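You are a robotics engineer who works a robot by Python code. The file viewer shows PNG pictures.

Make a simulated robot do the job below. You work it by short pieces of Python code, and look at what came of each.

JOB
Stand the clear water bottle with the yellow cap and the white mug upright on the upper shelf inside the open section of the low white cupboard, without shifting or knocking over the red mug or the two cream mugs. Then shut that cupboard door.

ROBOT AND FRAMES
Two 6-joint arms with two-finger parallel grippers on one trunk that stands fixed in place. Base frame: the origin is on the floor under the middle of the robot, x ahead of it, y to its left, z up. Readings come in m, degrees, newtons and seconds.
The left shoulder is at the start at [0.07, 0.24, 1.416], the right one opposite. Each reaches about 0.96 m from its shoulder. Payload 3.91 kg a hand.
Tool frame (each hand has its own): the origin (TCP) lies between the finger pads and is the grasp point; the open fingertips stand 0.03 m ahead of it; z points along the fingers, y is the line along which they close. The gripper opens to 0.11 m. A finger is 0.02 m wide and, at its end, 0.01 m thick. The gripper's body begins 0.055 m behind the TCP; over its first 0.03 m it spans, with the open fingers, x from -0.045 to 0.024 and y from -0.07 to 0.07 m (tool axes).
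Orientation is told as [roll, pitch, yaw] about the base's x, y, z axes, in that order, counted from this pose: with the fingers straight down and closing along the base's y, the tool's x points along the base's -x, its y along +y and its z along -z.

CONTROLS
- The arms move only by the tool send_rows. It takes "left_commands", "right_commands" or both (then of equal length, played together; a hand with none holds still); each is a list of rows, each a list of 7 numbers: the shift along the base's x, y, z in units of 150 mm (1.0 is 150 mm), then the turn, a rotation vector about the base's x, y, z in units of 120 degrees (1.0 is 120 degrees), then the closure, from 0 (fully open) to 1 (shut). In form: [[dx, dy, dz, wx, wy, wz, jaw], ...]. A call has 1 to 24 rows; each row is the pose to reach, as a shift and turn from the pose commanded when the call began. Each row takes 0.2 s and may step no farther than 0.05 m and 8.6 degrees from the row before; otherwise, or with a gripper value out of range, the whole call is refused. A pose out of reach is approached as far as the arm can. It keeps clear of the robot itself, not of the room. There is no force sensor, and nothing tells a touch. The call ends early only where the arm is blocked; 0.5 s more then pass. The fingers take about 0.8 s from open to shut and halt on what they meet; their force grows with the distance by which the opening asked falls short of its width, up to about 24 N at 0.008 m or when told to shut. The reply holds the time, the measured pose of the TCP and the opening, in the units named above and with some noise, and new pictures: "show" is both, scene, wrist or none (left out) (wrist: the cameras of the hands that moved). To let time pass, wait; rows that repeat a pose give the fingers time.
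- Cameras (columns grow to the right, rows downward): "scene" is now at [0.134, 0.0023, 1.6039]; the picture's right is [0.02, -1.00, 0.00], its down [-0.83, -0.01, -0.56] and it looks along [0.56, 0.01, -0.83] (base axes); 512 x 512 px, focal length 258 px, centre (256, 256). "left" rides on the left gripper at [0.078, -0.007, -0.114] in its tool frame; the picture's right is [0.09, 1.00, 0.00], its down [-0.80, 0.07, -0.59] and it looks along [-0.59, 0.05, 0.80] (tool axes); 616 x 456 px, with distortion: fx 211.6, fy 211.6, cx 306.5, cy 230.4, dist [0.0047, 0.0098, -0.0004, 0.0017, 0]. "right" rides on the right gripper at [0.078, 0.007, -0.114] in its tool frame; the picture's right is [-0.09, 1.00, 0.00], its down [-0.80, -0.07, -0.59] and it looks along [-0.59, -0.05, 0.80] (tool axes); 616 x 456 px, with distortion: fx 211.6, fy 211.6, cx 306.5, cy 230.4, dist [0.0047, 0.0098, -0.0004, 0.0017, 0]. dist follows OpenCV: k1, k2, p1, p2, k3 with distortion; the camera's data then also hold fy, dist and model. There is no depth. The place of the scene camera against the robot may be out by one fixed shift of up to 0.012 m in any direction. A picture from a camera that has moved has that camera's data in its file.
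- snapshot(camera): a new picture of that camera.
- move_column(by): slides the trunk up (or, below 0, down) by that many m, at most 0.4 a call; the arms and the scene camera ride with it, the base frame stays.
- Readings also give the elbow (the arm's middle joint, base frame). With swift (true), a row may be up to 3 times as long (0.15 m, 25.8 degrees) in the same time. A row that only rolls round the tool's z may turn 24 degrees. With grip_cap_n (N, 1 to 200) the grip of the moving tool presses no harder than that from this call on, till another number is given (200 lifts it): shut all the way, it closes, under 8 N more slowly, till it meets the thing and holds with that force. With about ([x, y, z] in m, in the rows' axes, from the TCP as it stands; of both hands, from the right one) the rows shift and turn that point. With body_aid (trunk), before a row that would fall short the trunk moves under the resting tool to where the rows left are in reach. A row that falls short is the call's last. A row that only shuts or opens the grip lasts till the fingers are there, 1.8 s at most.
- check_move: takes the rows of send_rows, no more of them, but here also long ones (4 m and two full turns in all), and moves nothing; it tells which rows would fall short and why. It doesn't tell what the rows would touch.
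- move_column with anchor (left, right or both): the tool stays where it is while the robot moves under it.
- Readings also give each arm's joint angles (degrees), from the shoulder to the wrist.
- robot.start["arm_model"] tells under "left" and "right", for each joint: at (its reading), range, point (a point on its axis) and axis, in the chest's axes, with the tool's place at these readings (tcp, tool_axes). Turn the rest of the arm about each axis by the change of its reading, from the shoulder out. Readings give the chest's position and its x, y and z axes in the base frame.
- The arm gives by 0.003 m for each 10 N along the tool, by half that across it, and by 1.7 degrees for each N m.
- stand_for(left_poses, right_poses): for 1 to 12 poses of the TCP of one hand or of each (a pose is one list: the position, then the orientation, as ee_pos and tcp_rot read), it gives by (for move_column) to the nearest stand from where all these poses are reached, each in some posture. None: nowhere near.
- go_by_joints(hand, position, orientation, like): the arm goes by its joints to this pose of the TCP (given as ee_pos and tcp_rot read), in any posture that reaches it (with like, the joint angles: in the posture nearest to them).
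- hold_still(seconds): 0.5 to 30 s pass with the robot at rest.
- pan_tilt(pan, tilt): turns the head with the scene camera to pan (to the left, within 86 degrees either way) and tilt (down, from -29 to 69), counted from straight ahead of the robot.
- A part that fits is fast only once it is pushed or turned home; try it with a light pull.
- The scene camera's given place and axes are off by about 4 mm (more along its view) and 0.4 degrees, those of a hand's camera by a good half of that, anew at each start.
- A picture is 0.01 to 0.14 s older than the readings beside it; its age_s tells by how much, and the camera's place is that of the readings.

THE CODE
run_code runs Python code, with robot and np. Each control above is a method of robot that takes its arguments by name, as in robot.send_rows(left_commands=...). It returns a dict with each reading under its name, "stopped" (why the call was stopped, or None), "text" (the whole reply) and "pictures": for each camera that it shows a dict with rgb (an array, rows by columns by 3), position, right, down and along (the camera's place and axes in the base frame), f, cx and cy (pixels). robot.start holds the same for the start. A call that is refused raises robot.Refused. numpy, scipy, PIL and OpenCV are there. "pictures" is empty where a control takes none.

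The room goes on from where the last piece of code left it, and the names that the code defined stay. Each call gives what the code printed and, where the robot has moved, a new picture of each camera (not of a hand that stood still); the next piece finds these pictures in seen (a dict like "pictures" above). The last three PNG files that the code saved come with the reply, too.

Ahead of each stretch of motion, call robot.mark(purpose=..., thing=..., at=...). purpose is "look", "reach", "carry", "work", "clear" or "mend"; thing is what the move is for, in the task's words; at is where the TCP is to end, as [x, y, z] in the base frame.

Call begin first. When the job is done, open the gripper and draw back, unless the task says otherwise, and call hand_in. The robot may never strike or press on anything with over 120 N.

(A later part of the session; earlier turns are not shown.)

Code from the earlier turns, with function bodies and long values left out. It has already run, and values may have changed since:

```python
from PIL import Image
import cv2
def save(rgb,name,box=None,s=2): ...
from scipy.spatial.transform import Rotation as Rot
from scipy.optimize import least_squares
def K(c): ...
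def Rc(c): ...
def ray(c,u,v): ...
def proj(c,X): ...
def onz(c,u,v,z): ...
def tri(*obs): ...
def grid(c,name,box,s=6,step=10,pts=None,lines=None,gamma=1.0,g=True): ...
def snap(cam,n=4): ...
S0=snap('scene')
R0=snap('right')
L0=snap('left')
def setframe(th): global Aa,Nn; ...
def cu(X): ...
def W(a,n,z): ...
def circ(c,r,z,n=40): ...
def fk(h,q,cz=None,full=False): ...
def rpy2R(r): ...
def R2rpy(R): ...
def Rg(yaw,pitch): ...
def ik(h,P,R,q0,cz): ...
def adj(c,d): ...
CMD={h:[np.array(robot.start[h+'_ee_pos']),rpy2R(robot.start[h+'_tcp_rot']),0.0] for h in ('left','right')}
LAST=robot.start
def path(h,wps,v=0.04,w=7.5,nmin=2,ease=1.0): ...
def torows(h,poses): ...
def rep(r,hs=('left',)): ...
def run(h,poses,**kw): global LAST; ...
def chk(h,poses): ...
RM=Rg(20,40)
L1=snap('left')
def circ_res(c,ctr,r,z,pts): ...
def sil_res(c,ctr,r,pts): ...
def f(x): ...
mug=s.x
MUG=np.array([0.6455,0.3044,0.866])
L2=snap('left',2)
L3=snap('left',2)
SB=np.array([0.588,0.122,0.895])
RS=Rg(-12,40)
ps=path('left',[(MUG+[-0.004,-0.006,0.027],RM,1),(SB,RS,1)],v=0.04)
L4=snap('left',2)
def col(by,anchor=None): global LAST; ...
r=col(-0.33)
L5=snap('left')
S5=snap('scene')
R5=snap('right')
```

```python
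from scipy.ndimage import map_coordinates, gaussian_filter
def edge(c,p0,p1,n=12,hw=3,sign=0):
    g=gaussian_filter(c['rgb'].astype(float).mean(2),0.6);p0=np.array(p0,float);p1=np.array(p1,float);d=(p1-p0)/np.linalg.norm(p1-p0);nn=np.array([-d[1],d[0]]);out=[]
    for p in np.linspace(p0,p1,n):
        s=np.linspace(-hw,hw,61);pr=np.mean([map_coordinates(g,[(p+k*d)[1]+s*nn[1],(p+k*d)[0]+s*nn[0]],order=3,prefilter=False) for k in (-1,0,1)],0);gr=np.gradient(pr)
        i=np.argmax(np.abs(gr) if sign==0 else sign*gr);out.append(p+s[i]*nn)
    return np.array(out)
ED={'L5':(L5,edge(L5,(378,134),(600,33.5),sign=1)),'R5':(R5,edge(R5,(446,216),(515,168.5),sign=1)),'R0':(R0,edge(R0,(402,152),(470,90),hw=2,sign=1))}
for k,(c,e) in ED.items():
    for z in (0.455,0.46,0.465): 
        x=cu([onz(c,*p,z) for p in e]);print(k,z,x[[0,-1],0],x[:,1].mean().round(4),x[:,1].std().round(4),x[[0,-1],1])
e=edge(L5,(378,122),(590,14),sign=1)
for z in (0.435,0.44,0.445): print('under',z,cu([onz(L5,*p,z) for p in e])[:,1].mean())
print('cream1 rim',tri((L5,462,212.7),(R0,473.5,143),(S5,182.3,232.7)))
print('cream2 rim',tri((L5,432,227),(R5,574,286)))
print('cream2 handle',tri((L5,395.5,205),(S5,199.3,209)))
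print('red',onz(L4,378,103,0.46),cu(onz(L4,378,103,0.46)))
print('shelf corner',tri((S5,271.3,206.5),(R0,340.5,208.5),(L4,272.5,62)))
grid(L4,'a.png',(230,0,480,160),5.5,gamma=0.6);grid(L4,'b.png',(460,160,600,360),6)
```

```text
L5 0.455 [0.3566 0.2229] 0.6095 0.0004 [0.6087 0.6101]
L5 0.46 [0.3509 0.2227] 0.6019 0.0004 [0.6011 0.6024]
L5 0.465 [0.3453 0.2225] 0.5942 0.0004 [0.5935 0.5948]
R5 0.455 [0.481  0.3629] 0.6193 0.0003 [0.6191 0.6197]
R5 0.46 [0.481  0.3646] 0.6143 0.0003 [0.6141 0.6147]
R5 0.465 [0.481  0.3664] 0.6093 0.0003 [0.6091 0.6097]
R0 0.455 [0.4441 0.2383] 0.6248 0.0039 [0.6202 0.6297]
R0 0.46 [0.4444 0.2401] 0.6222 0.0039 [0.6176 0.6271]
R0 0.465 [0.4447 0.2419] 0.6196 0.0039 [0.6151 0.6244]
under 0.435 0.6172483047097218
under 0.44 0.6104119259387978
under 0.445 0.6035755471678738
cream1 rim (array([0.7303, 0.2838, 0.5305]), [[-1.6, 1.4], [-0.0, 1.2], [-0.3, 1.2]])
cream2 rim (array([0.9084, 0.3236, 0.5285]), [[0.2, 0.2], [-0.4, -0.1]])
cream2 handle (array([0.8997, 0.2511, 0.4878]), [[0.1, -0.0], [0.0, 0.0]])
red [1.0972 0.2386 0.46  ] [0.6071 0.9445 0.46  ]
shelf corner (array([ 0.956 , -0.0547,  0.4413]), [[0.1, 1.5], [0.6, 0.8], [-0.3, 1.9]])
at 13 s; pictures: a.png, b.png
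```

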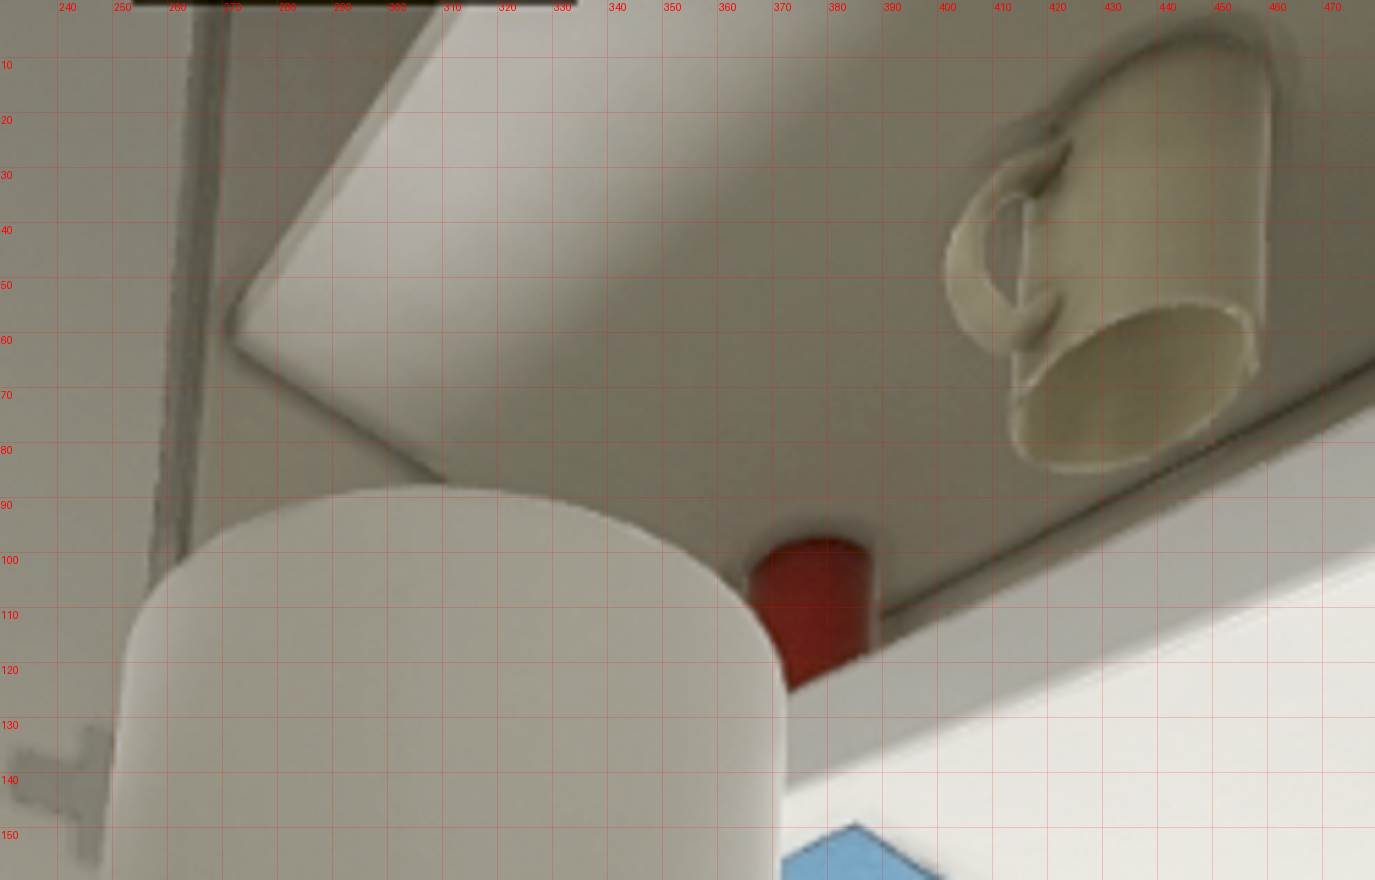

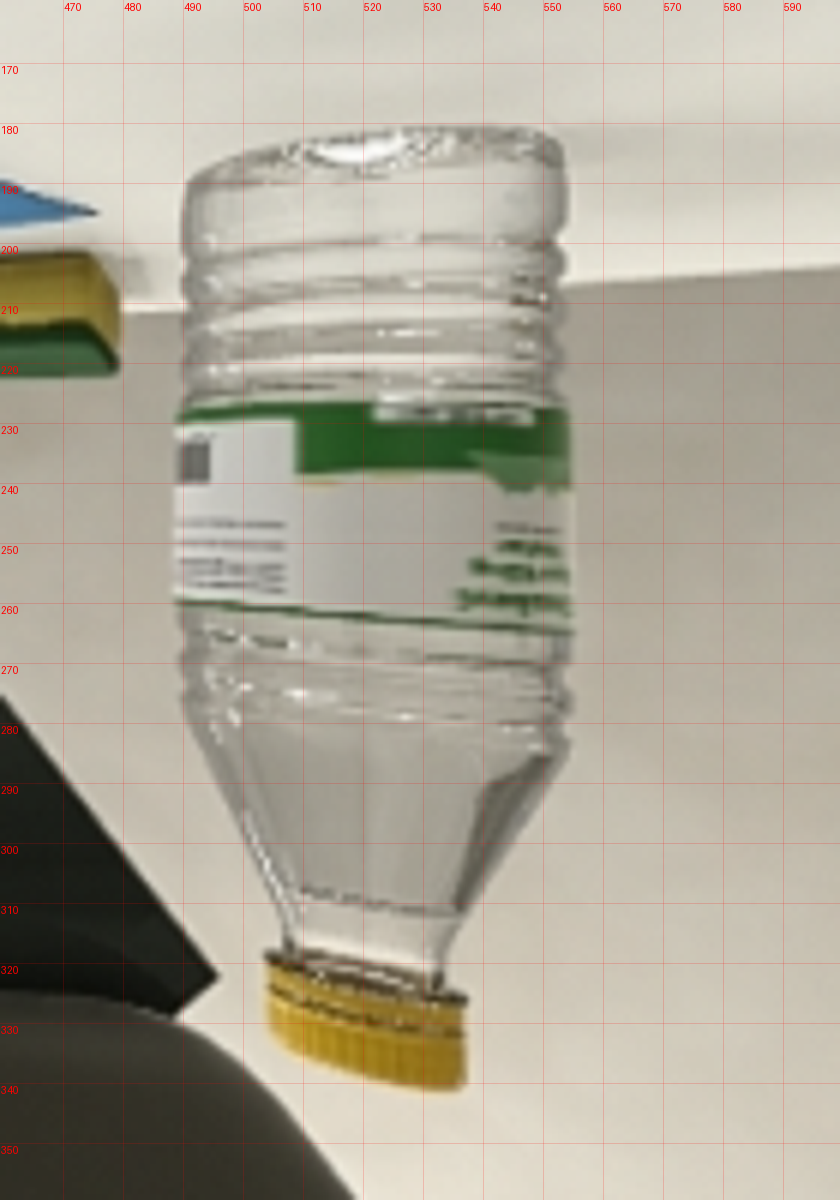

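```python
q=LAST['left_joint angles']
for cz in (0.95,0.83):
    q,e,a=ik('left',CMD['left'][0],CMD['left'][1],q,cz);print(cz,q.round(0),e,a)
q,e,a=ik('left',np.array([0.935,0.095,0.507]),Rg(8,40),q,0.83);print(q.round(0),e,a)
robot.mark(purpose='carry',thing='white mug',at=[0.588,0.122,0.564])
r=col(-0.254,'left')
L6=snap('left');S6=snap('scene');R6=snap('right')
grid(S6,'a.png',(90,50,310,260),6,gamma=0.7);grid(R6,'b.png',(300,0,616,456),3,step=20,gamma=0.8)
```

```text
0.95 [  3. -17.   0. 111.  -3. -66. -19.] 3.765358665333367e-15 2.0301867022461092e-13
0.83 [ 12. -22.   0. 122.  -8. -85. -20.] 1.1030779019214856e-12 1.1399208546493136e-09
[ 66. -13.   0.  17. -30. -38.  33.] 3.1356236384811293e-13 6.152861665514773e-11
t 13.8 stopped None chest [0.0035, -0.0002, 1.0777]
left [0.588, 0.1219, 0.564] [0.2, -50.1, -12.3] open 0.0783 q [-0.9, -12.9, 0.0, 95.8, 1.3, -46.2, -18.8] | cmd [0.588  0.122  0.5634] [ -0. -50. -12.]
right [0.6146, -0.1542, 0.6751] [0.0, 0.1, 0.1] open 0.1098 q [28.2, -11.1, 0.0, 87.1, -10.9, -115.2, 0.6] | cmd [ 0.6128 -0.1528  0.6776] [0.  0.  0.1]
at 14 s; pictures: scene, right, a.png, b.png
```

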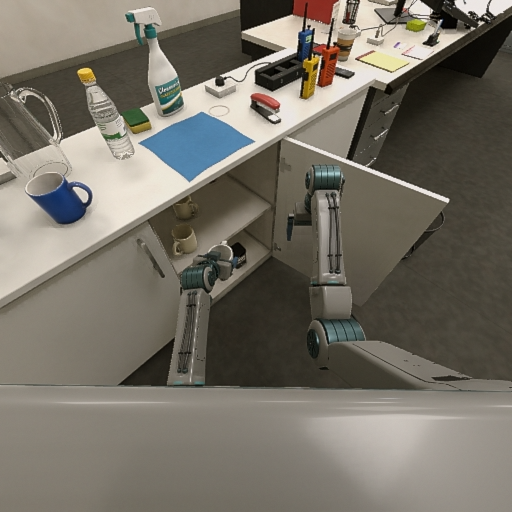

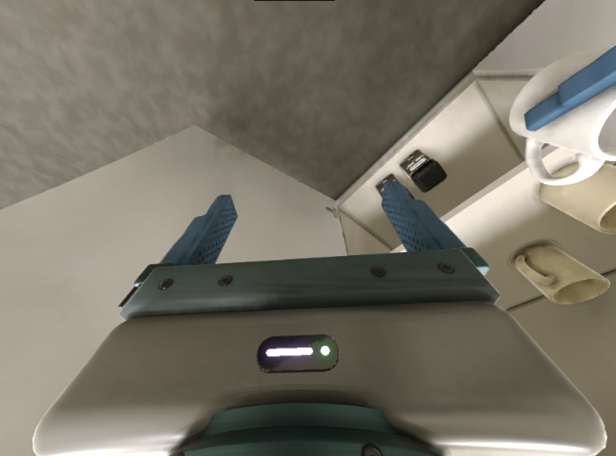

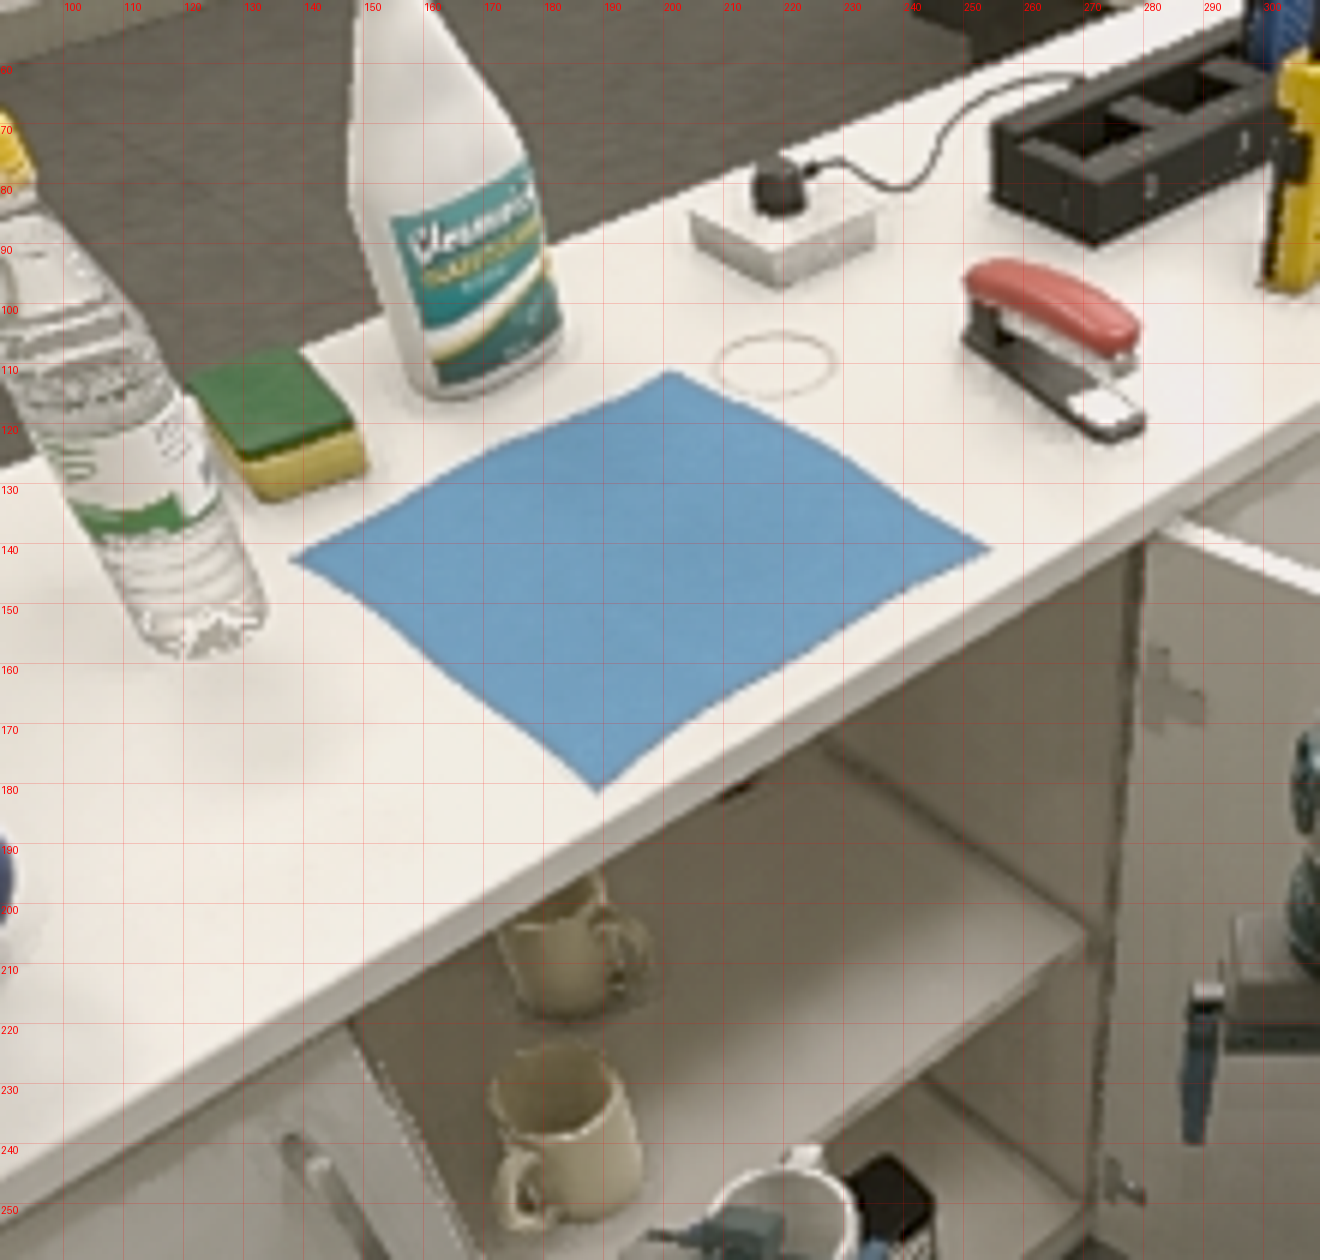

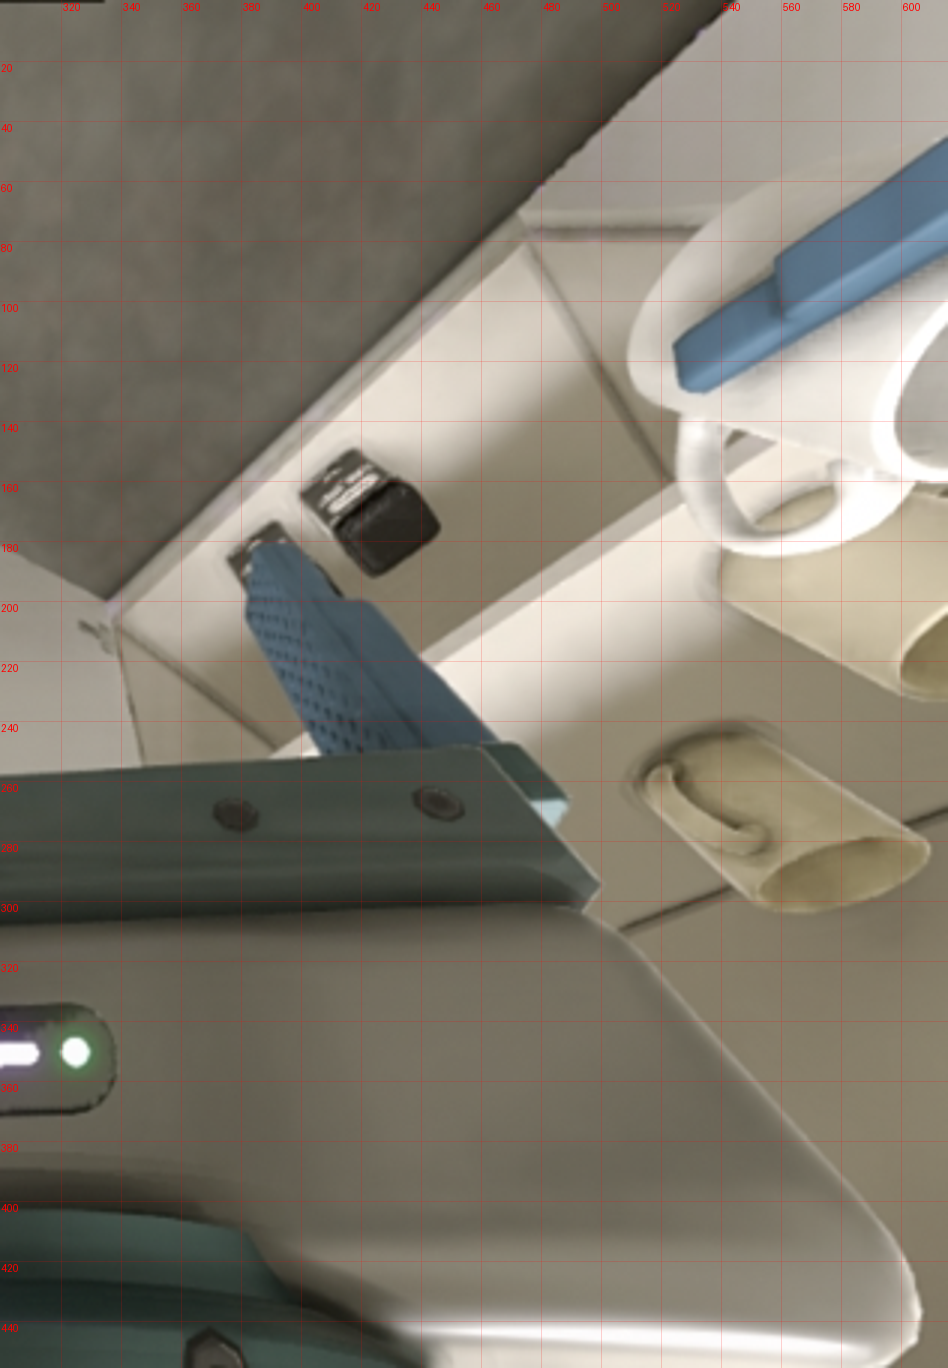

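```python
print(r['text']); print({k:v for k,v in r.items() if k not in('pictures','text')})
```

```text
time_s: 13.8
left_ee_pos: [0.588, 0.1219, 0.564]
left_tcp_rot: [0.2, -50.1, -12.3]
left_opening: 0.0783
left_joint angles: [-0.9, -12.9, 0.0, 95.8, 1.3, -46.2, -18.8]
left_elbow: [0.087, 0.1475, 0.6802]
left hand out of reach, approached as far as the arm can: row 1
right_ee_pos: [0.6146, -0.1542, 0.6751]
right_tcp_rot: [0.0, 0.1, 0.1]
right_opening: 0.1098
right_joint angles: [28.2, -11.1, 0.0, 87.1, -10.9, -115.2, 0.6]
right_elbow: [0.2792, -0.162, 0.7329]
trunk travel left (down, up): [-0.571, 0.369]
chest position: [0.0035, -0.0002, 1.0777]
chest axes: [[1.0, 0.0, -0.0032], [0.0, 1.0, 0.0], [0.0032, 0.0, 1.0]]
head pan, tilt: [0.9, 55.7]
{'stopped': None, 'time_s': 13.8, 'left_ee_pos': [0.588, 0.1219, 0.564], 'left_tcp_rot': [0.2, -50.1, -12.3], 'left_opening': 0.0783, 'left_joint angles': [-0.9, -12.9, 0.0, 95.8, 1.3, -46.2, -18.8], 'left_elbow': [0.087, 0.1475, 0.6802], 'left hand out of reach, approached as far as the arm can': 'row 1', 'right_ee_pos': [0.6146, -0.1542, 0.6751], 'right_tcp_rot': [0.0, 0.1, 0.1], 'right_opening': 0.1098, 'right_joint angles': [28.2, -11.1, 0.0, 87.1, -10.9, -115.2, 0.6], 'right_elbow': [0.2792, -0.162, 0.7329], 'trunk travel left (down, up)': [-0.571, 0.369], 'chest position': [0.0035, -0.0002, 1.0777], 'chest axes': [[1.0, 0.0, -0.0032], [0.0, 1.0, 0.0], [0.0032, 0.0, 1.0]], 'head pan, tilt': [0.9, 55.7]}
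at 14 s; pictures: none, as the robot has not moved
```

```python
V={'S0':S0,'S5':S5,'R0':R0,'R5':R5,'L0':L0,'L1':L1,'L2':L2,'L4':L4,'L5':L5}
PT=[[('S0',209,252.5),('R0',532.7,163.7),('L0',215,178.2),('L1',184.3,84.5),('L4',385.2,149.2),('S5',189.7,183.7),('L2',103.5,99)],
[('S0',168.7,217),('R0',589.5,245.5),('S5',138.3,144.8),('L4',476.5,194.7)],
[('S0',256,215.8),('S5',255,143),('L1',62.5,125)],
[('S0',209.5,337),('R0',418.5,71),('R5',470,68.5)],
[('S0',199.5,276.5),('R0',473.5,143),('S5',182.3,232.7)],
[('S0',392.5,269),('R0',101,166)],
[('R0',227,108.7),('L0',97,76.5),('R5',196,124)],
[('S0',268.5,283),('R0',329,168.3),('R5',334.7,198.5),('S5',271.5,256.3),('L5',262.3,37.5)],
[('L4',435.5,70),('R5',574,286),('L5',432,227)],
[('S0',168.3,246.5),('L0',285.5,186.8),('L1',302.5,188)]]
LN=[('top','L0',edge(L0,(335,32),(182,197),sign=-1)),('top','R0',edge(R0,(612,100.5),(445,212),hw=2,sign=-1)),('top','S5',edge(S5,(112,235.5),(270,144),hw=2,sign=-1)),('top','S0',edge(S0,(130,315.7),(274,207.5),hw=1.5,sign=-1)),
('top','L1',edge(L1,(152,77),(260,38.5),hw=2,sign=1)),('top','L4',edge(L4,(376,141.7),(478,100),hw=2,sign=1)),
('shelf','L5',ED['L5'][1]),('shelf','R5',ED['R5'][1]),('shelf','R0',edge(R0,(412,144),(470,90),hw=2,sign=-1)),('shelf','S5',edge(S5,(230,237.3),(260,214.3),hw=1.2,sign=-1)),('shelf','L4',edge(L4,(279,52),(311,3),hw=1.5,sign=1)),
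('back','R5',np.array([(503,305.5),(538,292.8),(598,270.5),(614,264.5)])),('back','L5',np.array([(540,189),(614,179.7),(390,206)])),('back','L4',np.array([(391,110.5),(430,92.5),(478,66.7)])),
('side','L4',np.array([(274,63.7),(290,74),(309,86)])),('side','S5',np.array([(228,177),(250,191.5),(268,203.5)])),('side','R0',np.array([(345,212.5),(385,244)])),('side','S0',np.array([(250,234.5),(266,246)]))]
def adjc(c,d):
    c=dict(c);B=Rc(c).T;Rd=Rot.from_rotvec(B@d[3:]).as_matrix();c['position']=np.array(c['position'])+B@d[:3]
    for k in ('right','down','along'): c[k]=Rd@np.array(c[k])
    return c
def BA(V,PT,LN):
    names=list(V);X0=np.array([tri(*[(V[k],u,v) for k,u,v in o])[0] for o in PT]);nv=len(names)
    def cams(x): return {k:adjc(V[k],x[6*'SRL'.index(k[0]):][:6]+x[18+6*i:][:6]) for i,k in enumerate(names)}
    def f(x):
        cs=cams(x);th,zt,nt,zs,ns,nb,aR=x[18+6*nv:][:7];X=x[25+6*nv:].reshape(-1,3);r=[]
        N=np.array([np.cos(th),np.sin(th),0]);A=np.array([np.sin(th),-np.cos(th),0]);Z=np.array([0,0,1.])
        L={'top':(nt*N+zt*Z,A),'shelf':(ns*N+zs*Z,A),'back':(nb*N+zs*Z,A),'side':(aR*A+zs*Z,N)}
        for o,p in zip(PT,X):
            for k,u,v in o: r+=list((proj(cs[k],p)[0]-[u,v])/0.6)
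        for nm,k,e in LN:
            p0,d=L[nm];c=cs[k];m=np.cross(p0-c['position'],d);mc=Rc(c)@m;mc/=np.linalg.norm(mc[:2])
            un=cv2.undistortPoints(np.array(e,float)[:,None,:],K(c),np.array(c.get('dist',np.zeros(5)),float))[:,0]
            r+=list((un@mc[:2]+mc[2])*c['f']/0.6*np.sqrt(2/len(e)))
        r+=list(x[:6]/([.007]*3+[.005]*3))+list(x[6:12]/([.002]*3+[.004]*3))+list(x[12:18]/([.002]*3+[.004]*3))
        r+=list(x[18:18+6*nv]/np.tile([.001]*3+[.002]*3,nv))+list((X[:3,2]-zt-0.001)/.0015)
        return np.array(r)
    s=least_squares(f,np.r_[np.zeros(18+6*nv),np.pi/4,.8,.597,.44,.635,1.05,.715,X0.ravel()],loss='soft_l1',x_scale=0.01)
    cov=np.linalg.inv(s.jac.T@s.jac);g=s.x[18+6*nv:][:7]
    print('cost',s.cost,'n',len(s.fun));print(s.x[:18].reshape(3,6));print('th,zt,nt,zs,ns,nb,aR',np.degrees(g[0]),g[1:],np.sqrt(np.diag(cov))[18+6*nv:][:7])
    X=s.x[25+6*nv:].reshape(-1,3);print(np.c_[X,cu(X)[:,:2]]);print('big',[(i,round(v,1)) for i,v in enumerate(s.fun) if abs(v)>2])
    return s.x[:18].reshape(3,6),cams(s.x),g
MOUNT,VC,G=BA(V,PT,LN)
ps=path('left',[(np.array([0.715,0.097,0.545]),Rg(-2,40),1)]);chk('left',ps)
```

```text
cost 30.667852219321453 n 299
[[ 0.0029 -0.0004 -0.0014 -0.0067 -0.0009  0.0028]
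 [ 0.0007  0.001  -0.0005 -0.0001 -0.0035 -0.0011]
 [ 0.0009 -0.0012  0.0021 -0.0012  0.0012  0.0005]]
th,zt,nt,zs,ns,nb,aR 44.83092499940366 [0.7995 0.5993 0.4346 0.6421 1.0496 0.7174] [0.0041 0.0016 0.0021 0.0026 0.003  0.0055 0.0044]
[[ 0.6818  0.1865  0.8009  0.3503  0.614 ]
 [ 0.8628  0.3765  0.8     0.3438  0.8763]
 [ 0.8714  0.0111  0.8006  0.6083  0.624 ]
 [ 0.5704  0.2804  0.0846  0.2051  0.6016]
 [ 0.7266  0.2778  0.5336  0.3174  0.7102]
 [ 0.6296 -0.4971  0.7875  0.7967  0.0937]
 [ 0.6309 -0.5137  0.0601  0.8093  0.0829]
 [ 0.9329 -0.0757  0.0686  0.7132  0.6061]
 [ 0.9092  0.3233  0.528   0.4143  0.8715]
 [ 0.6447  0.3058  0.8923  0.2396  0.6721]]
big []
6 left hand would fall short: row 1, 2, 3, 4, 5, 6 (row 1: the arm would meet the robot's body; short by 0.003 m and 0.0 degrees; the last pose is in reach with the trunk moved by 0.1 m; with body_aid the robot looks for a place from which the rows are in reach)
at 14 s; pictures: scene
```

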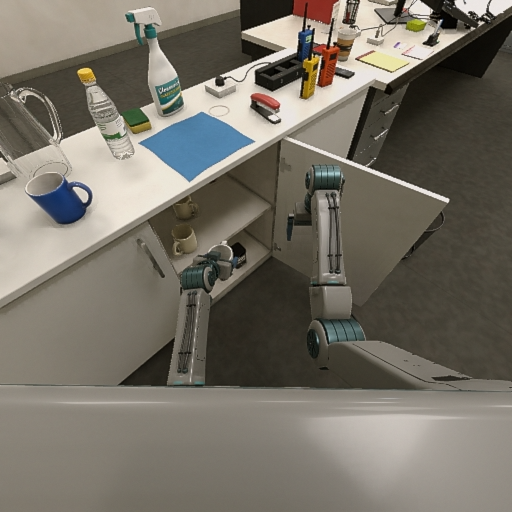

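```python
def sf(poses,h='left'):
    try:
        r=robot.stand_for(**{h+'_poses':[list(map(float,np.r_[P,R2rpy(R)])) for P,R in poses]});return r.get('by',r['text'])
    except robot.Refused as e: return str(e)
r=robot.stand_for(left_poses=[list(map(float,np.r_[[0.92,0.09,0.503],R2rpy(Rg(5,40))]))]);print(r)
cz=LAST['chest position'][2];q0=LAST['left_joint angles']
for P,y in [([0.64,0.122,0.56],-12),([0.64,0.122,0.56],-20),([0.70,0.11,0.55],-12),([0.72,0.10,0.55],-12),([0.72,0.10,0.55],-25),([0.76,0.09,0.55],-10),([0.80,0.09,0.55],-10),([0.80,0.09,0.55],0),([0.80,0.09,0.55],10),([0.78,0.09,0.55],20)]:
    q,e,a=ik('left',np.array(P),Rg(y,40),q0,cz);el=fk('left',q,cz,True)[2][3]
    t=robot.check_move(left_commands=torows('left',[(np.array(P),Rg(y,40),1)]))['text']
    print(P,y,q.round(0),el.round(3),t[:230])
```

```text
{'stopped': None, 'text': 'by: -0.4', 'by': -0.4, 'pictures': {}}
[0.64, 0.122, 0.56] -12 [  7. -11.   0.  86.   1. -44. -16.] [0.137 0.161 0.682] every row is in reach
[0.64, 0.122, 0.56] -20 [  8.  -9.   0.  86.  12. -47. -27.] [0.143 0.179 0.679] every row is in reach
[0.7, 0.11, 0.55] -12 [ 16. -11.   0.  73.   0. -40. -14.] [0.199 0.164 0.697] every row is in reach
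[0.72, 0.1, 0.55] -12 [ 19. -11.   0.  68.  -1. -39. -13.] [0.22  0.16  0.705] every row is in reach
[0.72, 0.1, 0.55] -25 [ 20.  -8.   0.  67.  17. -43. -33.] [0.23  0.183 0.705] every row is in reach
[0.76, 0.09, 0.55] -10 [ 26. -12.   0.  58.  -5. -35.  -7.] [0.263 0.157 0.726] every row is in reach
[0.8, 0.09, 0.55] -10 [ 34. -11.   0.  46.  -5. -30.  -5.] [0.309 0.165 0.754] every row is in reach
[0.8, 0.09, 0.55] 0 [ 34. -13.   0.  44. -25. -30.  18.] [0.309 0.15  0.758] left hand would fall short: row 1 (row 1: the arm would meet the robot's body; short by 0.201 m and 12.0 degrees; another posture of the arm reaches the last pose; with body_aid the robot looks for a place from which the rows are 
[0.8, 0.09, 0.55] 10 [ 36. -15.   0.  41. -42. -33.  40.] [0.317 0.137 0.768] left hand would fall short: row 1 (row 1: the arm would meet the robot's body; short by 0.211 m and 22.0 degrees; another posture of the arm reaches the last pose; with body_aid the robot looks for a place from which the rows are 
[0.78, 0.09, 0.55] 20 [ 34. -17.   0.  43. -54. -40.  54.] [0.304 0.121 0.764] left hand would fall short: row 1 (row 1: the arm would meet the robot's body; short by 0.194 m and 32.0 degrees; the last pose is in reach with the trunk moved by 0.05 m; with body_aid the robot looks for a place from which the r
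at 14 s; pictures: scene
```

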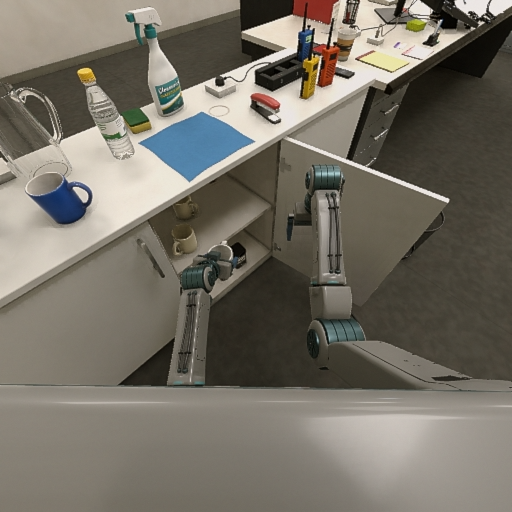

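```python
def probe(qs,h='left'):
    ps=[fk(h,q,cz)+(CMD[h][2],) for q in qs]
    return robot.check_move(**{h+'_commands':torows(h,ps)})['text']
for j1,j4 in [(15,80),(25,80),(35,75),(45,62),(55,45),(65,25)]:
    qs=[[7,-11,0,86,1,-44,-16],[j1,-10,0,j4,-5,-50,0]]+[[j1,-j,0,j4,-5,-50,0] for j in range(11,24)]
    print(j1,probe(qs)[:150])
for P,y in [([0.92,0.09,0.503],-10),([0.92,0.09,0.503],0),([0.90,0.10,0.503],-5),([0.92,0.13,0.503],5),([0.94,0.13,0.503],0)]:
    print(P,y,sf([(np.array(P),Rg(y,40))]),[ (c,)+tuple(np.round(x,3) if np.isscalar(x) else x.round(0).tolist() for x in ik('left',np.array(P),Rg(y,40),[55,-13,0,40,-20,-40,20],c)[:2]) for c in (0.83,0.72)])
```

```text
15 left hand would fall short: row 5, 6, 7, 8, 9, 10, 11, 12, 13, 14, 15 (row 5: the arm would meet the robot's body; short by 0.007 m and 1.0 degrees; n
25 left hand would fall short: row 6, 7, 8, 9, 10, 11, 12, 13, 14, 15 (row 6: the arm would meet the robot's body; short by 0.011 m and 1.0 degrees; the 
35 left hand would fall short: row 10, 11, 12, 13, 14, 15 (row 10: the arm would meet the robot's body; short by 0.013 m and 1.0 degrees; the last pose i
45 left hand would fall short: row 13, 14, 15 (row 13: the arm would meet the robot's body; short by 0.011 m and 1.0 degrees; the last pose is in reach w
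55 every row is in reach
65 every row is in reach
[0.92, 0.09, 0.503] -10 -0.4 [(0.83, [57.0, -10.0, 0.0, 35.0, -3.0, -42.0, -3.0], np.float64(0.0)), (0.72, [61.0, -11.0, 0.0, 46.0, -3.0, -57.0, -3.0], np.float64(0.0))]
[0.92, 0.09, 0.503] 0 -0.4 [(0.83, [58.0, -12.0, 0.0, 33.0, -18.0, -43.0, 15.0], np.float64(0.0)), (0.72, [61.0, -13.0, 0.0, 45.0, -15.0, -57.0, 11.0], np.float64(0.0))]
[0.9, 0.1, 0.503] -5 -0.4 [(0.83, [52.0, -11.0, 0.0, 45.0, -10.0, -47.0, 4.0], np.float64(0.0)), (0.72, [56.0, -12.0, 0.0, 54.0, -9.0, -61.0, 2.0], np.float64(0.0))]
[0.92, 0.13, 0.503] 5 -0.4 [(0.83, [57.0, -10.0, 0.0, 36.0, -20.0, -45.0, 19.0], np.float64(0.0)), (0.72, [60.0, -11.0, 0.0, 47.0, -17.0, -58.0, 14.0], np.float64(0.0))]
[0.94, 0.13, 0.503] 0 None [(0.83, [63.0, -9.0, 0.0, 24.0, -14.0, -38.0, 13.0], np.float64(0.0)), (0.72, [64.0, -9.0, 0.0, 39.0, -11.0, -54.0, 9.0], np.float64(0.0))]
at 14 s; pictures: scene
```

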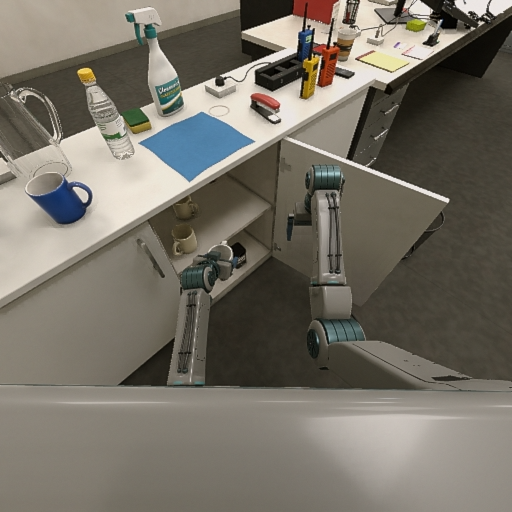

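```python
M1=np.array([0.785,0.087,0.54]);RM1=Rg(-10,40)
q=q0
for c in (1.078,1.0,0.92,0.86,0.82):
    q,e,a=ik('left',M1,RM1,q,c);print(c,q.round(0),round(e,4))
q,e,a=ik('left',np.array([0.925,0.077,0.502]),Rg(-8,40),q,0.82);print(q.round(0),e)
ps=path('left',[(np.array([0.66,0.116,0.555]),Rg(-13,40),1),(M1,RM1,1)],v=0.035)
t=robot.check_move(left_commands=torows('left',ps))['text'];print(t)
assert 'every row' in t
robot.mark(purpose='carry',thing='white mug',at=M1.tolist())
r=run('left',ps)
L7=snap('left');R7=snap('right')
r=col(0.82-r['chest position'][2],'left');print(r['text'])
L8=snap('left');S8=snap('scene');R8=snap('right')
grid(L8,'a.png',(150,0,616,300),3,step=20,gamma=0.6);grid(S8,'b.png',(90,30,310,240),6,gamma=0.7);grid(R8,'c.png',(300,100,616,400),4.3,step=20,gamma=0.8)
```

```text
1.078 [ 31. -11.   0.  48.  -6. -30.  -5.] 0.0
1.0 [ 29. -13.   0.  63.  -6. -43.  -6.] 0.0
0.92 [ 31. -14.   0.  74.  -7. -55.  -7.] 0.0
0.86 [ 33. -15.   0.  79.  -8. -63.  -7.] 0.0
0.82 [ 35. -16.   0.  82.  -8. -68.  -7.] 0.0
[ 60. -11.   0.  32.  -8. -42.   3.] 1.9298110615968595e-15
every row is in reach
t 15.9 stopped None chest [0.0041, -0.0009, 1.0783]
left [0.7856, 0.0851, 0.5406] [0.0, -49.7, -10.0] open 0.0783 q [30.5, -11.3, 0.0, 49.8, -5.9, -31.2, -5.1] | cmd [0.785 0.087 0.54 ] [  0. -50. -10.]
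t 20.3 stopped None chest [0.0021, -0.0011, 0.819]
left [0.7858, 0.0869, 0.5421] [0.1, -49.7, -10.1] open 0.0783 q [35.7, -15.8, 0.0, 82.9, -8.2, -69.3, -7.4] | cmd [0.785 0.087 0.54 ] [  0. -50. -10.]
right [0.6132, -0.1531, 0.4182] [0.0, 0.1, 0.1] open 0.1098 q [28.2, -11.1, 0.0, 87.2, -10.9, -115.3, 0.6] | cmd [ 0.6128 -0.1528  0.4183] [0.  0.  0.1]
time_s: 20.3
left_ee_pos: [0.7858, 0.0869, 0.5421]
left_tcp_rot: [0.1, -49.7, -10.1]
left_opening: 0.0783
left_joint angles: [35.7, -15.8, 0.0, 82.9, -8.2, -69.3, -7.4]
left_elbow: [0.3134, 0.1279, 0.5111]
right_ee_pos: [0.6132, -0.1531, 0.4182]
right_tcp_rot: [0.0, 0.1, 0.1]
right_opening: 0.1098
right_joint angles: [28.2, -11.1, 0.0, 87.2, -10.9, -115.3, 0.6]
right_elbow: [0.2761, -0.1612, 0.4751]
trunk travel left (down, up): [-0.313, 0.627]
chest position: [0.0021, -0.0011, 0.819]
chest axes: [[1.0, 0.0, -0.0038], [0.0, 1.0, 0.0001], [0.0038, -0.0001, 1.0]]
head pan, tilt: [0.9, 55.7]
at 20 s; pictures: scene, right, left, a.png, b.png, c.png
```

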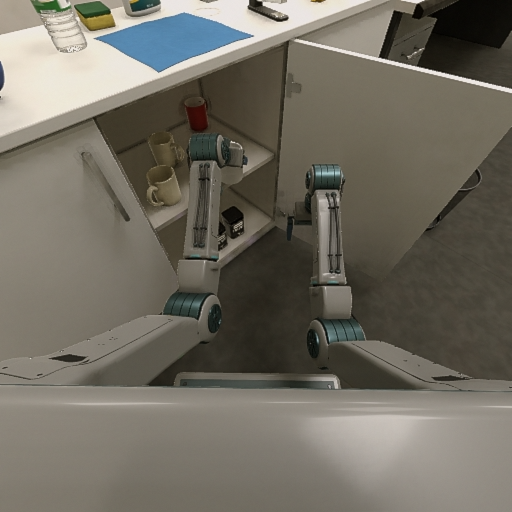

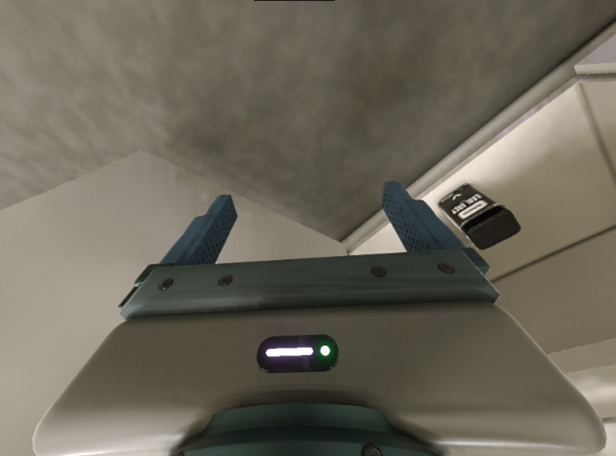

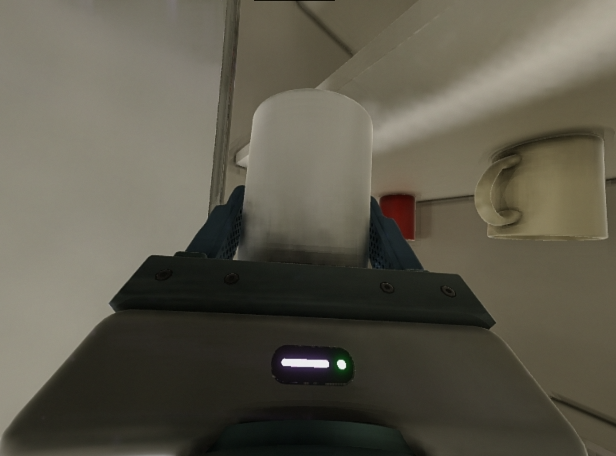

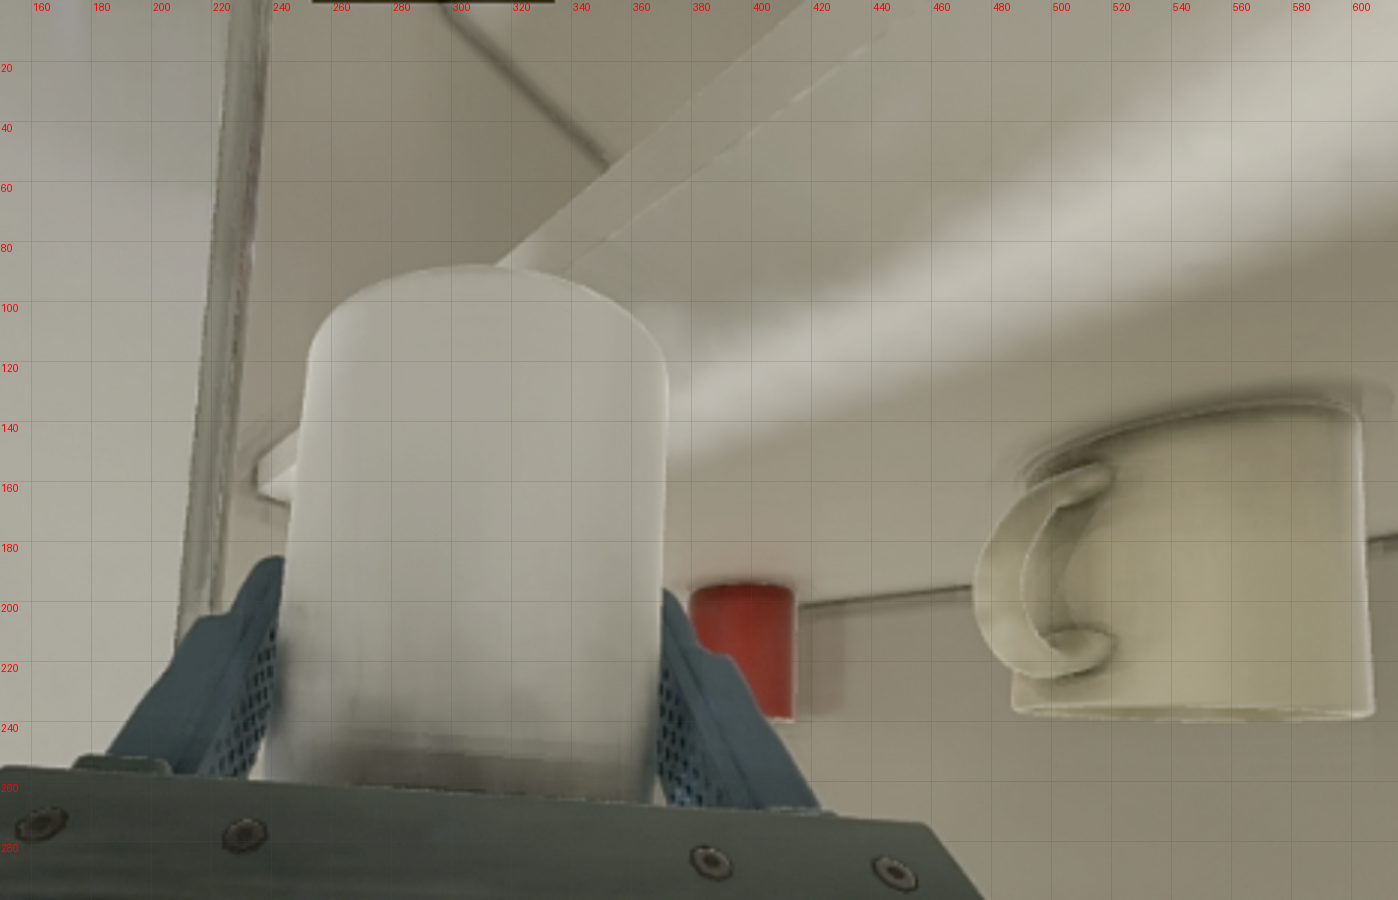

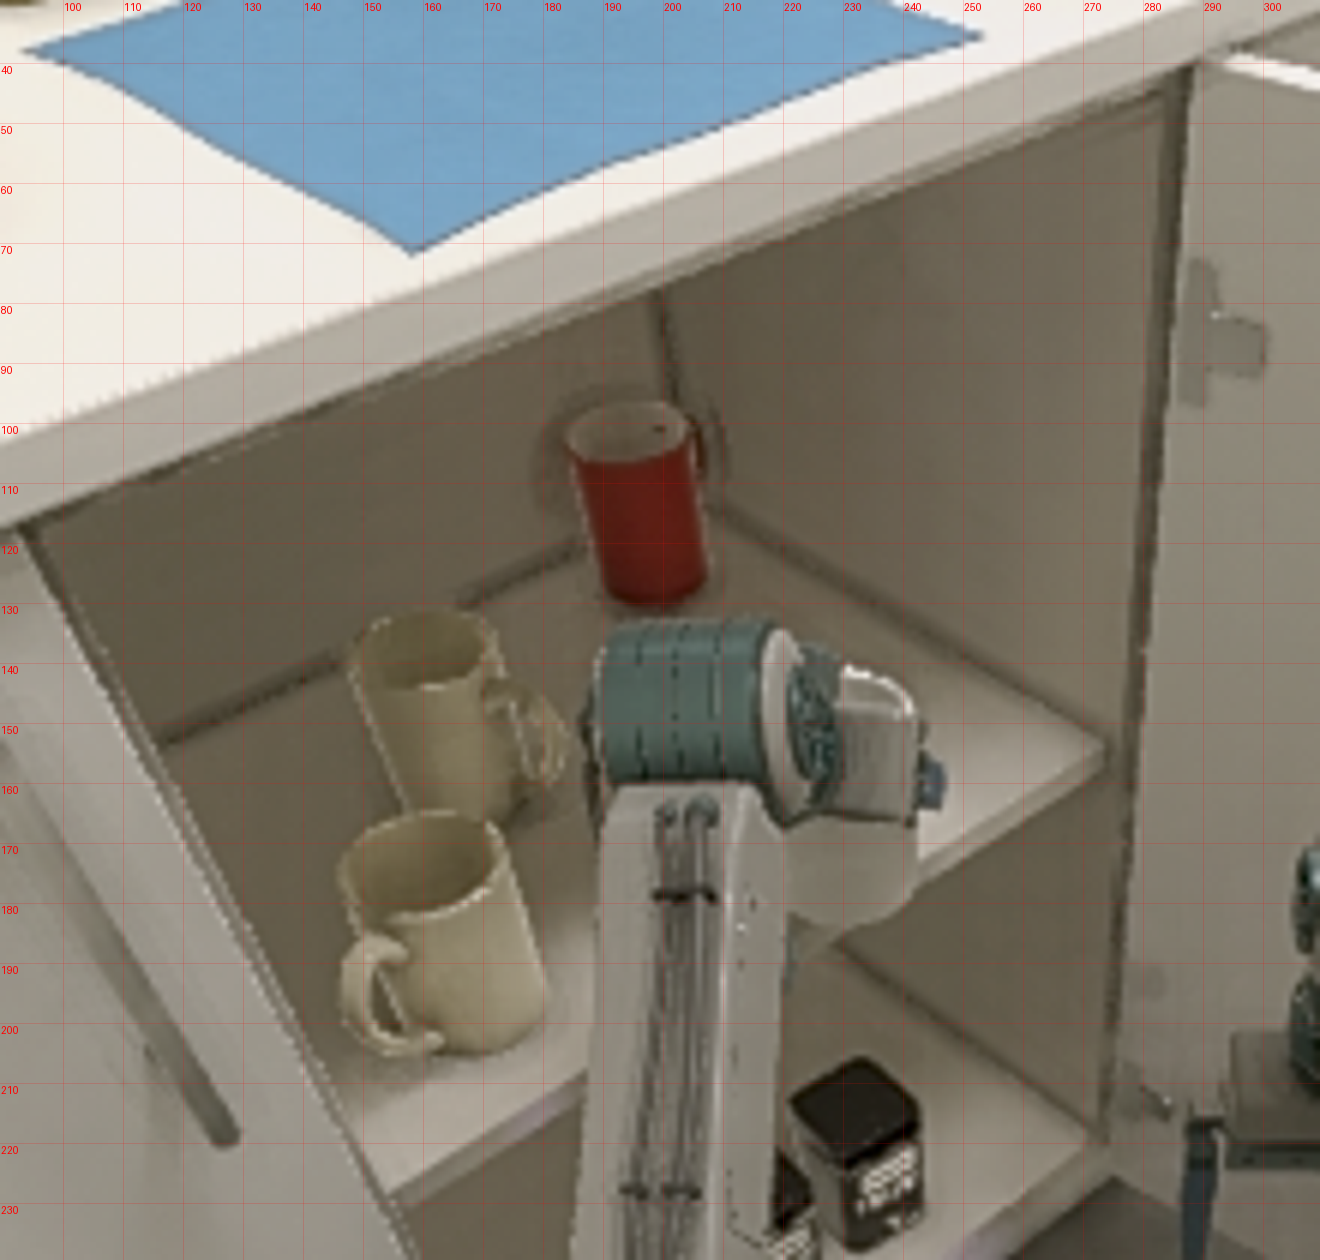

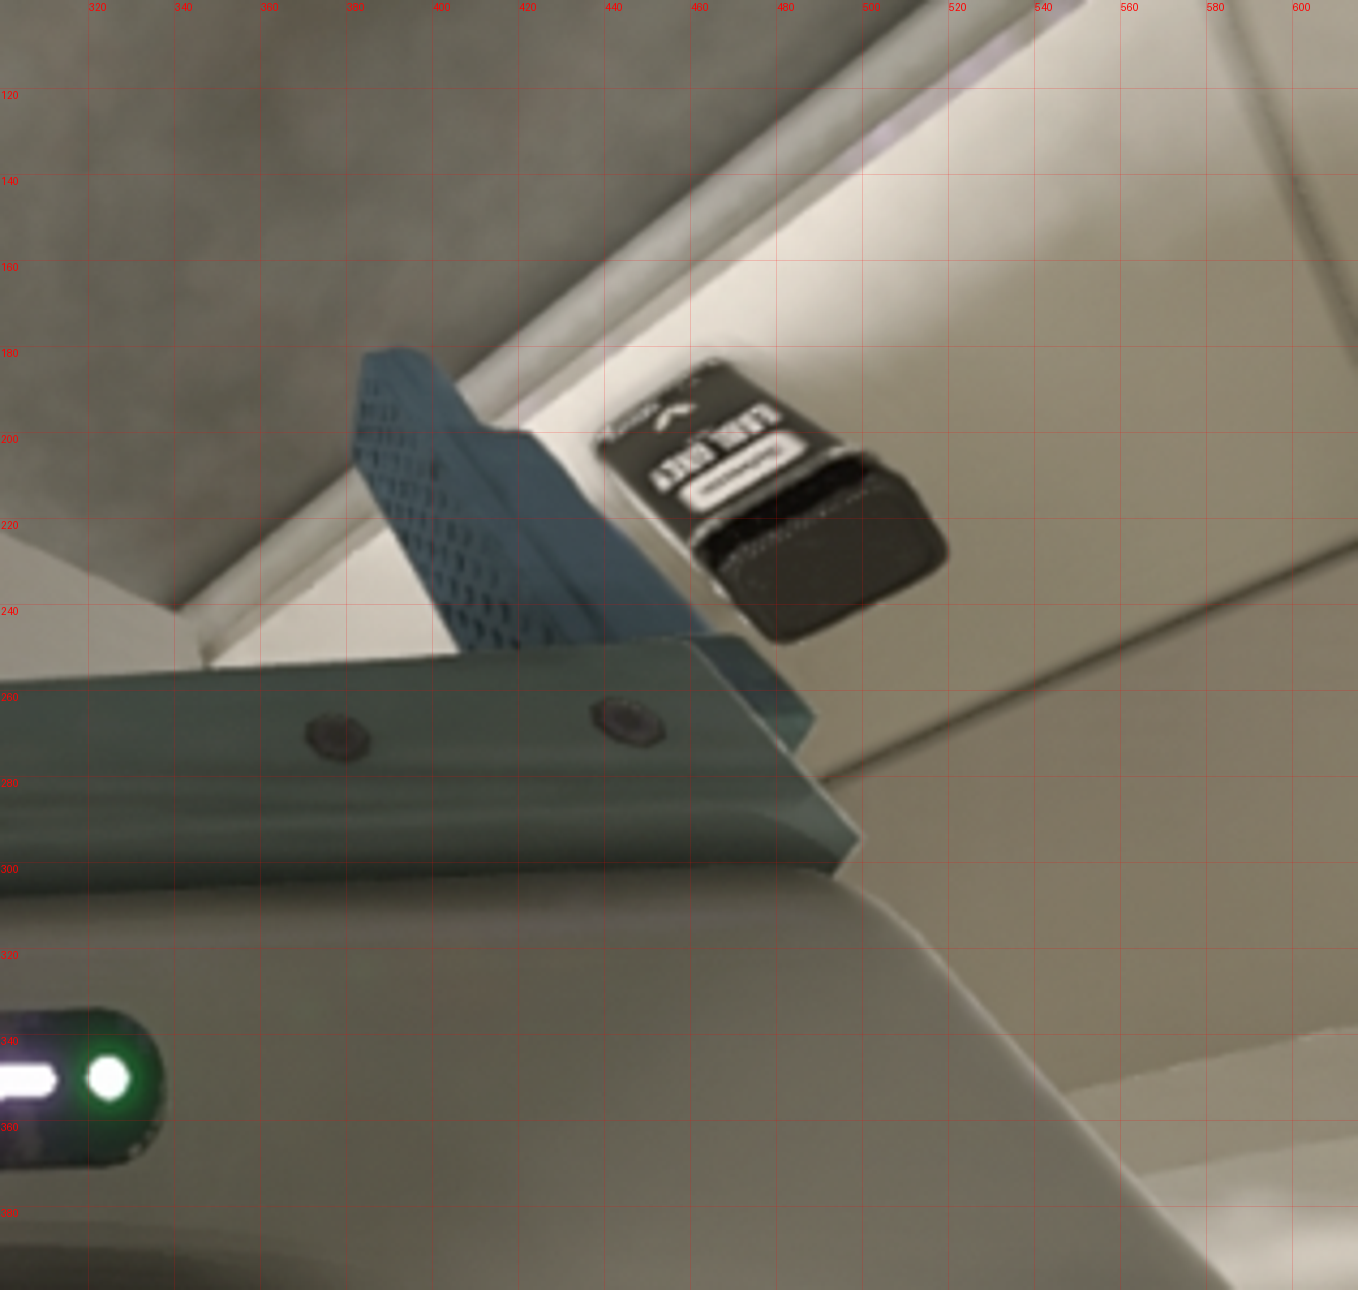

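```python
V.update({'S8':S8,'R8':R8,'L8':L8})
PT[0].append(('S8',158.3,72.2));PT[1].append(('S8',93,37.8));PT[2].append(('S8',253.7,35.5));PT[4].append(('S8',159.7,173.8));PT[8]+=[('S8',159.8,137.7),('L8',548,237.5)]
PT.append([('S8',273.7,153),('L8',236.5,163),('S5',271.3,206.3),('L4',272.5,62),('R0',340.5,208.5)])
LN+=[('shelf','L8',np.array([(340,88.5),(375,63),(415,32.5),(443,11.5)])),('shelf','R8',np.array([(567,372.3),(590,368),(614,363.7)])),('shelf','S8',np.array([(245,170.7),(270,155.7),(157,227),(185,208.3)])),
('back','L8',np.array([(418,202),(470,195.7),(608,179.7)])),('back','S8',np.array([(118,153),(143,141),(170,128),(185,120.5)])),('side','S8',np.array([(211,115.5),(240,133),(270,151)])),('top','S8',edge(S8,(92,102),(280,31.5),hw=2,sign=-1))]
MOUNT,VC,G=BA(V,PT,LN)
ZT,NT,ZS,NS,NB,AR=G[1:];setframe(G[0])
ls=[[W(.22,NS,ZS),W(AR,NS,ZS),W(AR,NB,ZS),W(.22,NB,ZS)],circ([.925,.077],.039,ZS),circ([.835,.175],.032,ZS)]
grid(VC['L8'],'a.png',(150,0,616,300),3,gamma=0.6,lines=ls,g=False);grid(VC['S8'],'b.png',(90,30,310,240),5,gamma=0.7,lines=ls,g=False);grid(VC['R8'],'c.png',(450,280,616,456),5,gamma=0.8,lines=ls,g=False)
```

```text
cost 40.383048769857005 n 372
[[ 0.0059 -0.0009 -0.0054 -0.0084 -0.0042  0.0046]
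 [ 0.0013  0.001   0.0003 -0.     -0.0016 -0.0017]
 [ 0.0008 -0.0008  0.0026 -0.0017  0.001   0.0014]]
th,zt,nt,zs,ns,nb,aR 44.83890150679729 [0.7995 0.6    0.4366 0.6419 1.0481 0.7155] [0.0038 0.0015 0.0021 0.0019 0.0027 0.0044 0.0038]
[[ 0.682   0.1869  0.8013  0.3501  0.6144]
 [ 0.8632  0.3776  0.8004  0.3434  0.8774]
 [ 0.8717  0.0114  0.8007  0.6083  0.6245]
 [ 0.5704  0.2841  0.082   0.2025  0.6042]
 [ 0.7274  0.2806  0.5317  0.3159  0.7128]
 [ 0.6326 -0.5027  0.7797  0.8028  0.0919]
 [ 0.6315 -0.5088  0.0651  0.8063  0.0868]
 [ 0.9309 -0.0734  0.0729  0.7102  0.6064]
 [ 0.9059  0.3222  0.5305  0.4128  0.8684]
 [ 0.6451  0.306   0.8927  0.2397  0.6725]
 [ 0.9623 -0.0547  0.4334  0.7192  0.6418]]
big []
at 20 s; pictures: a.png, b.png, c.png
```

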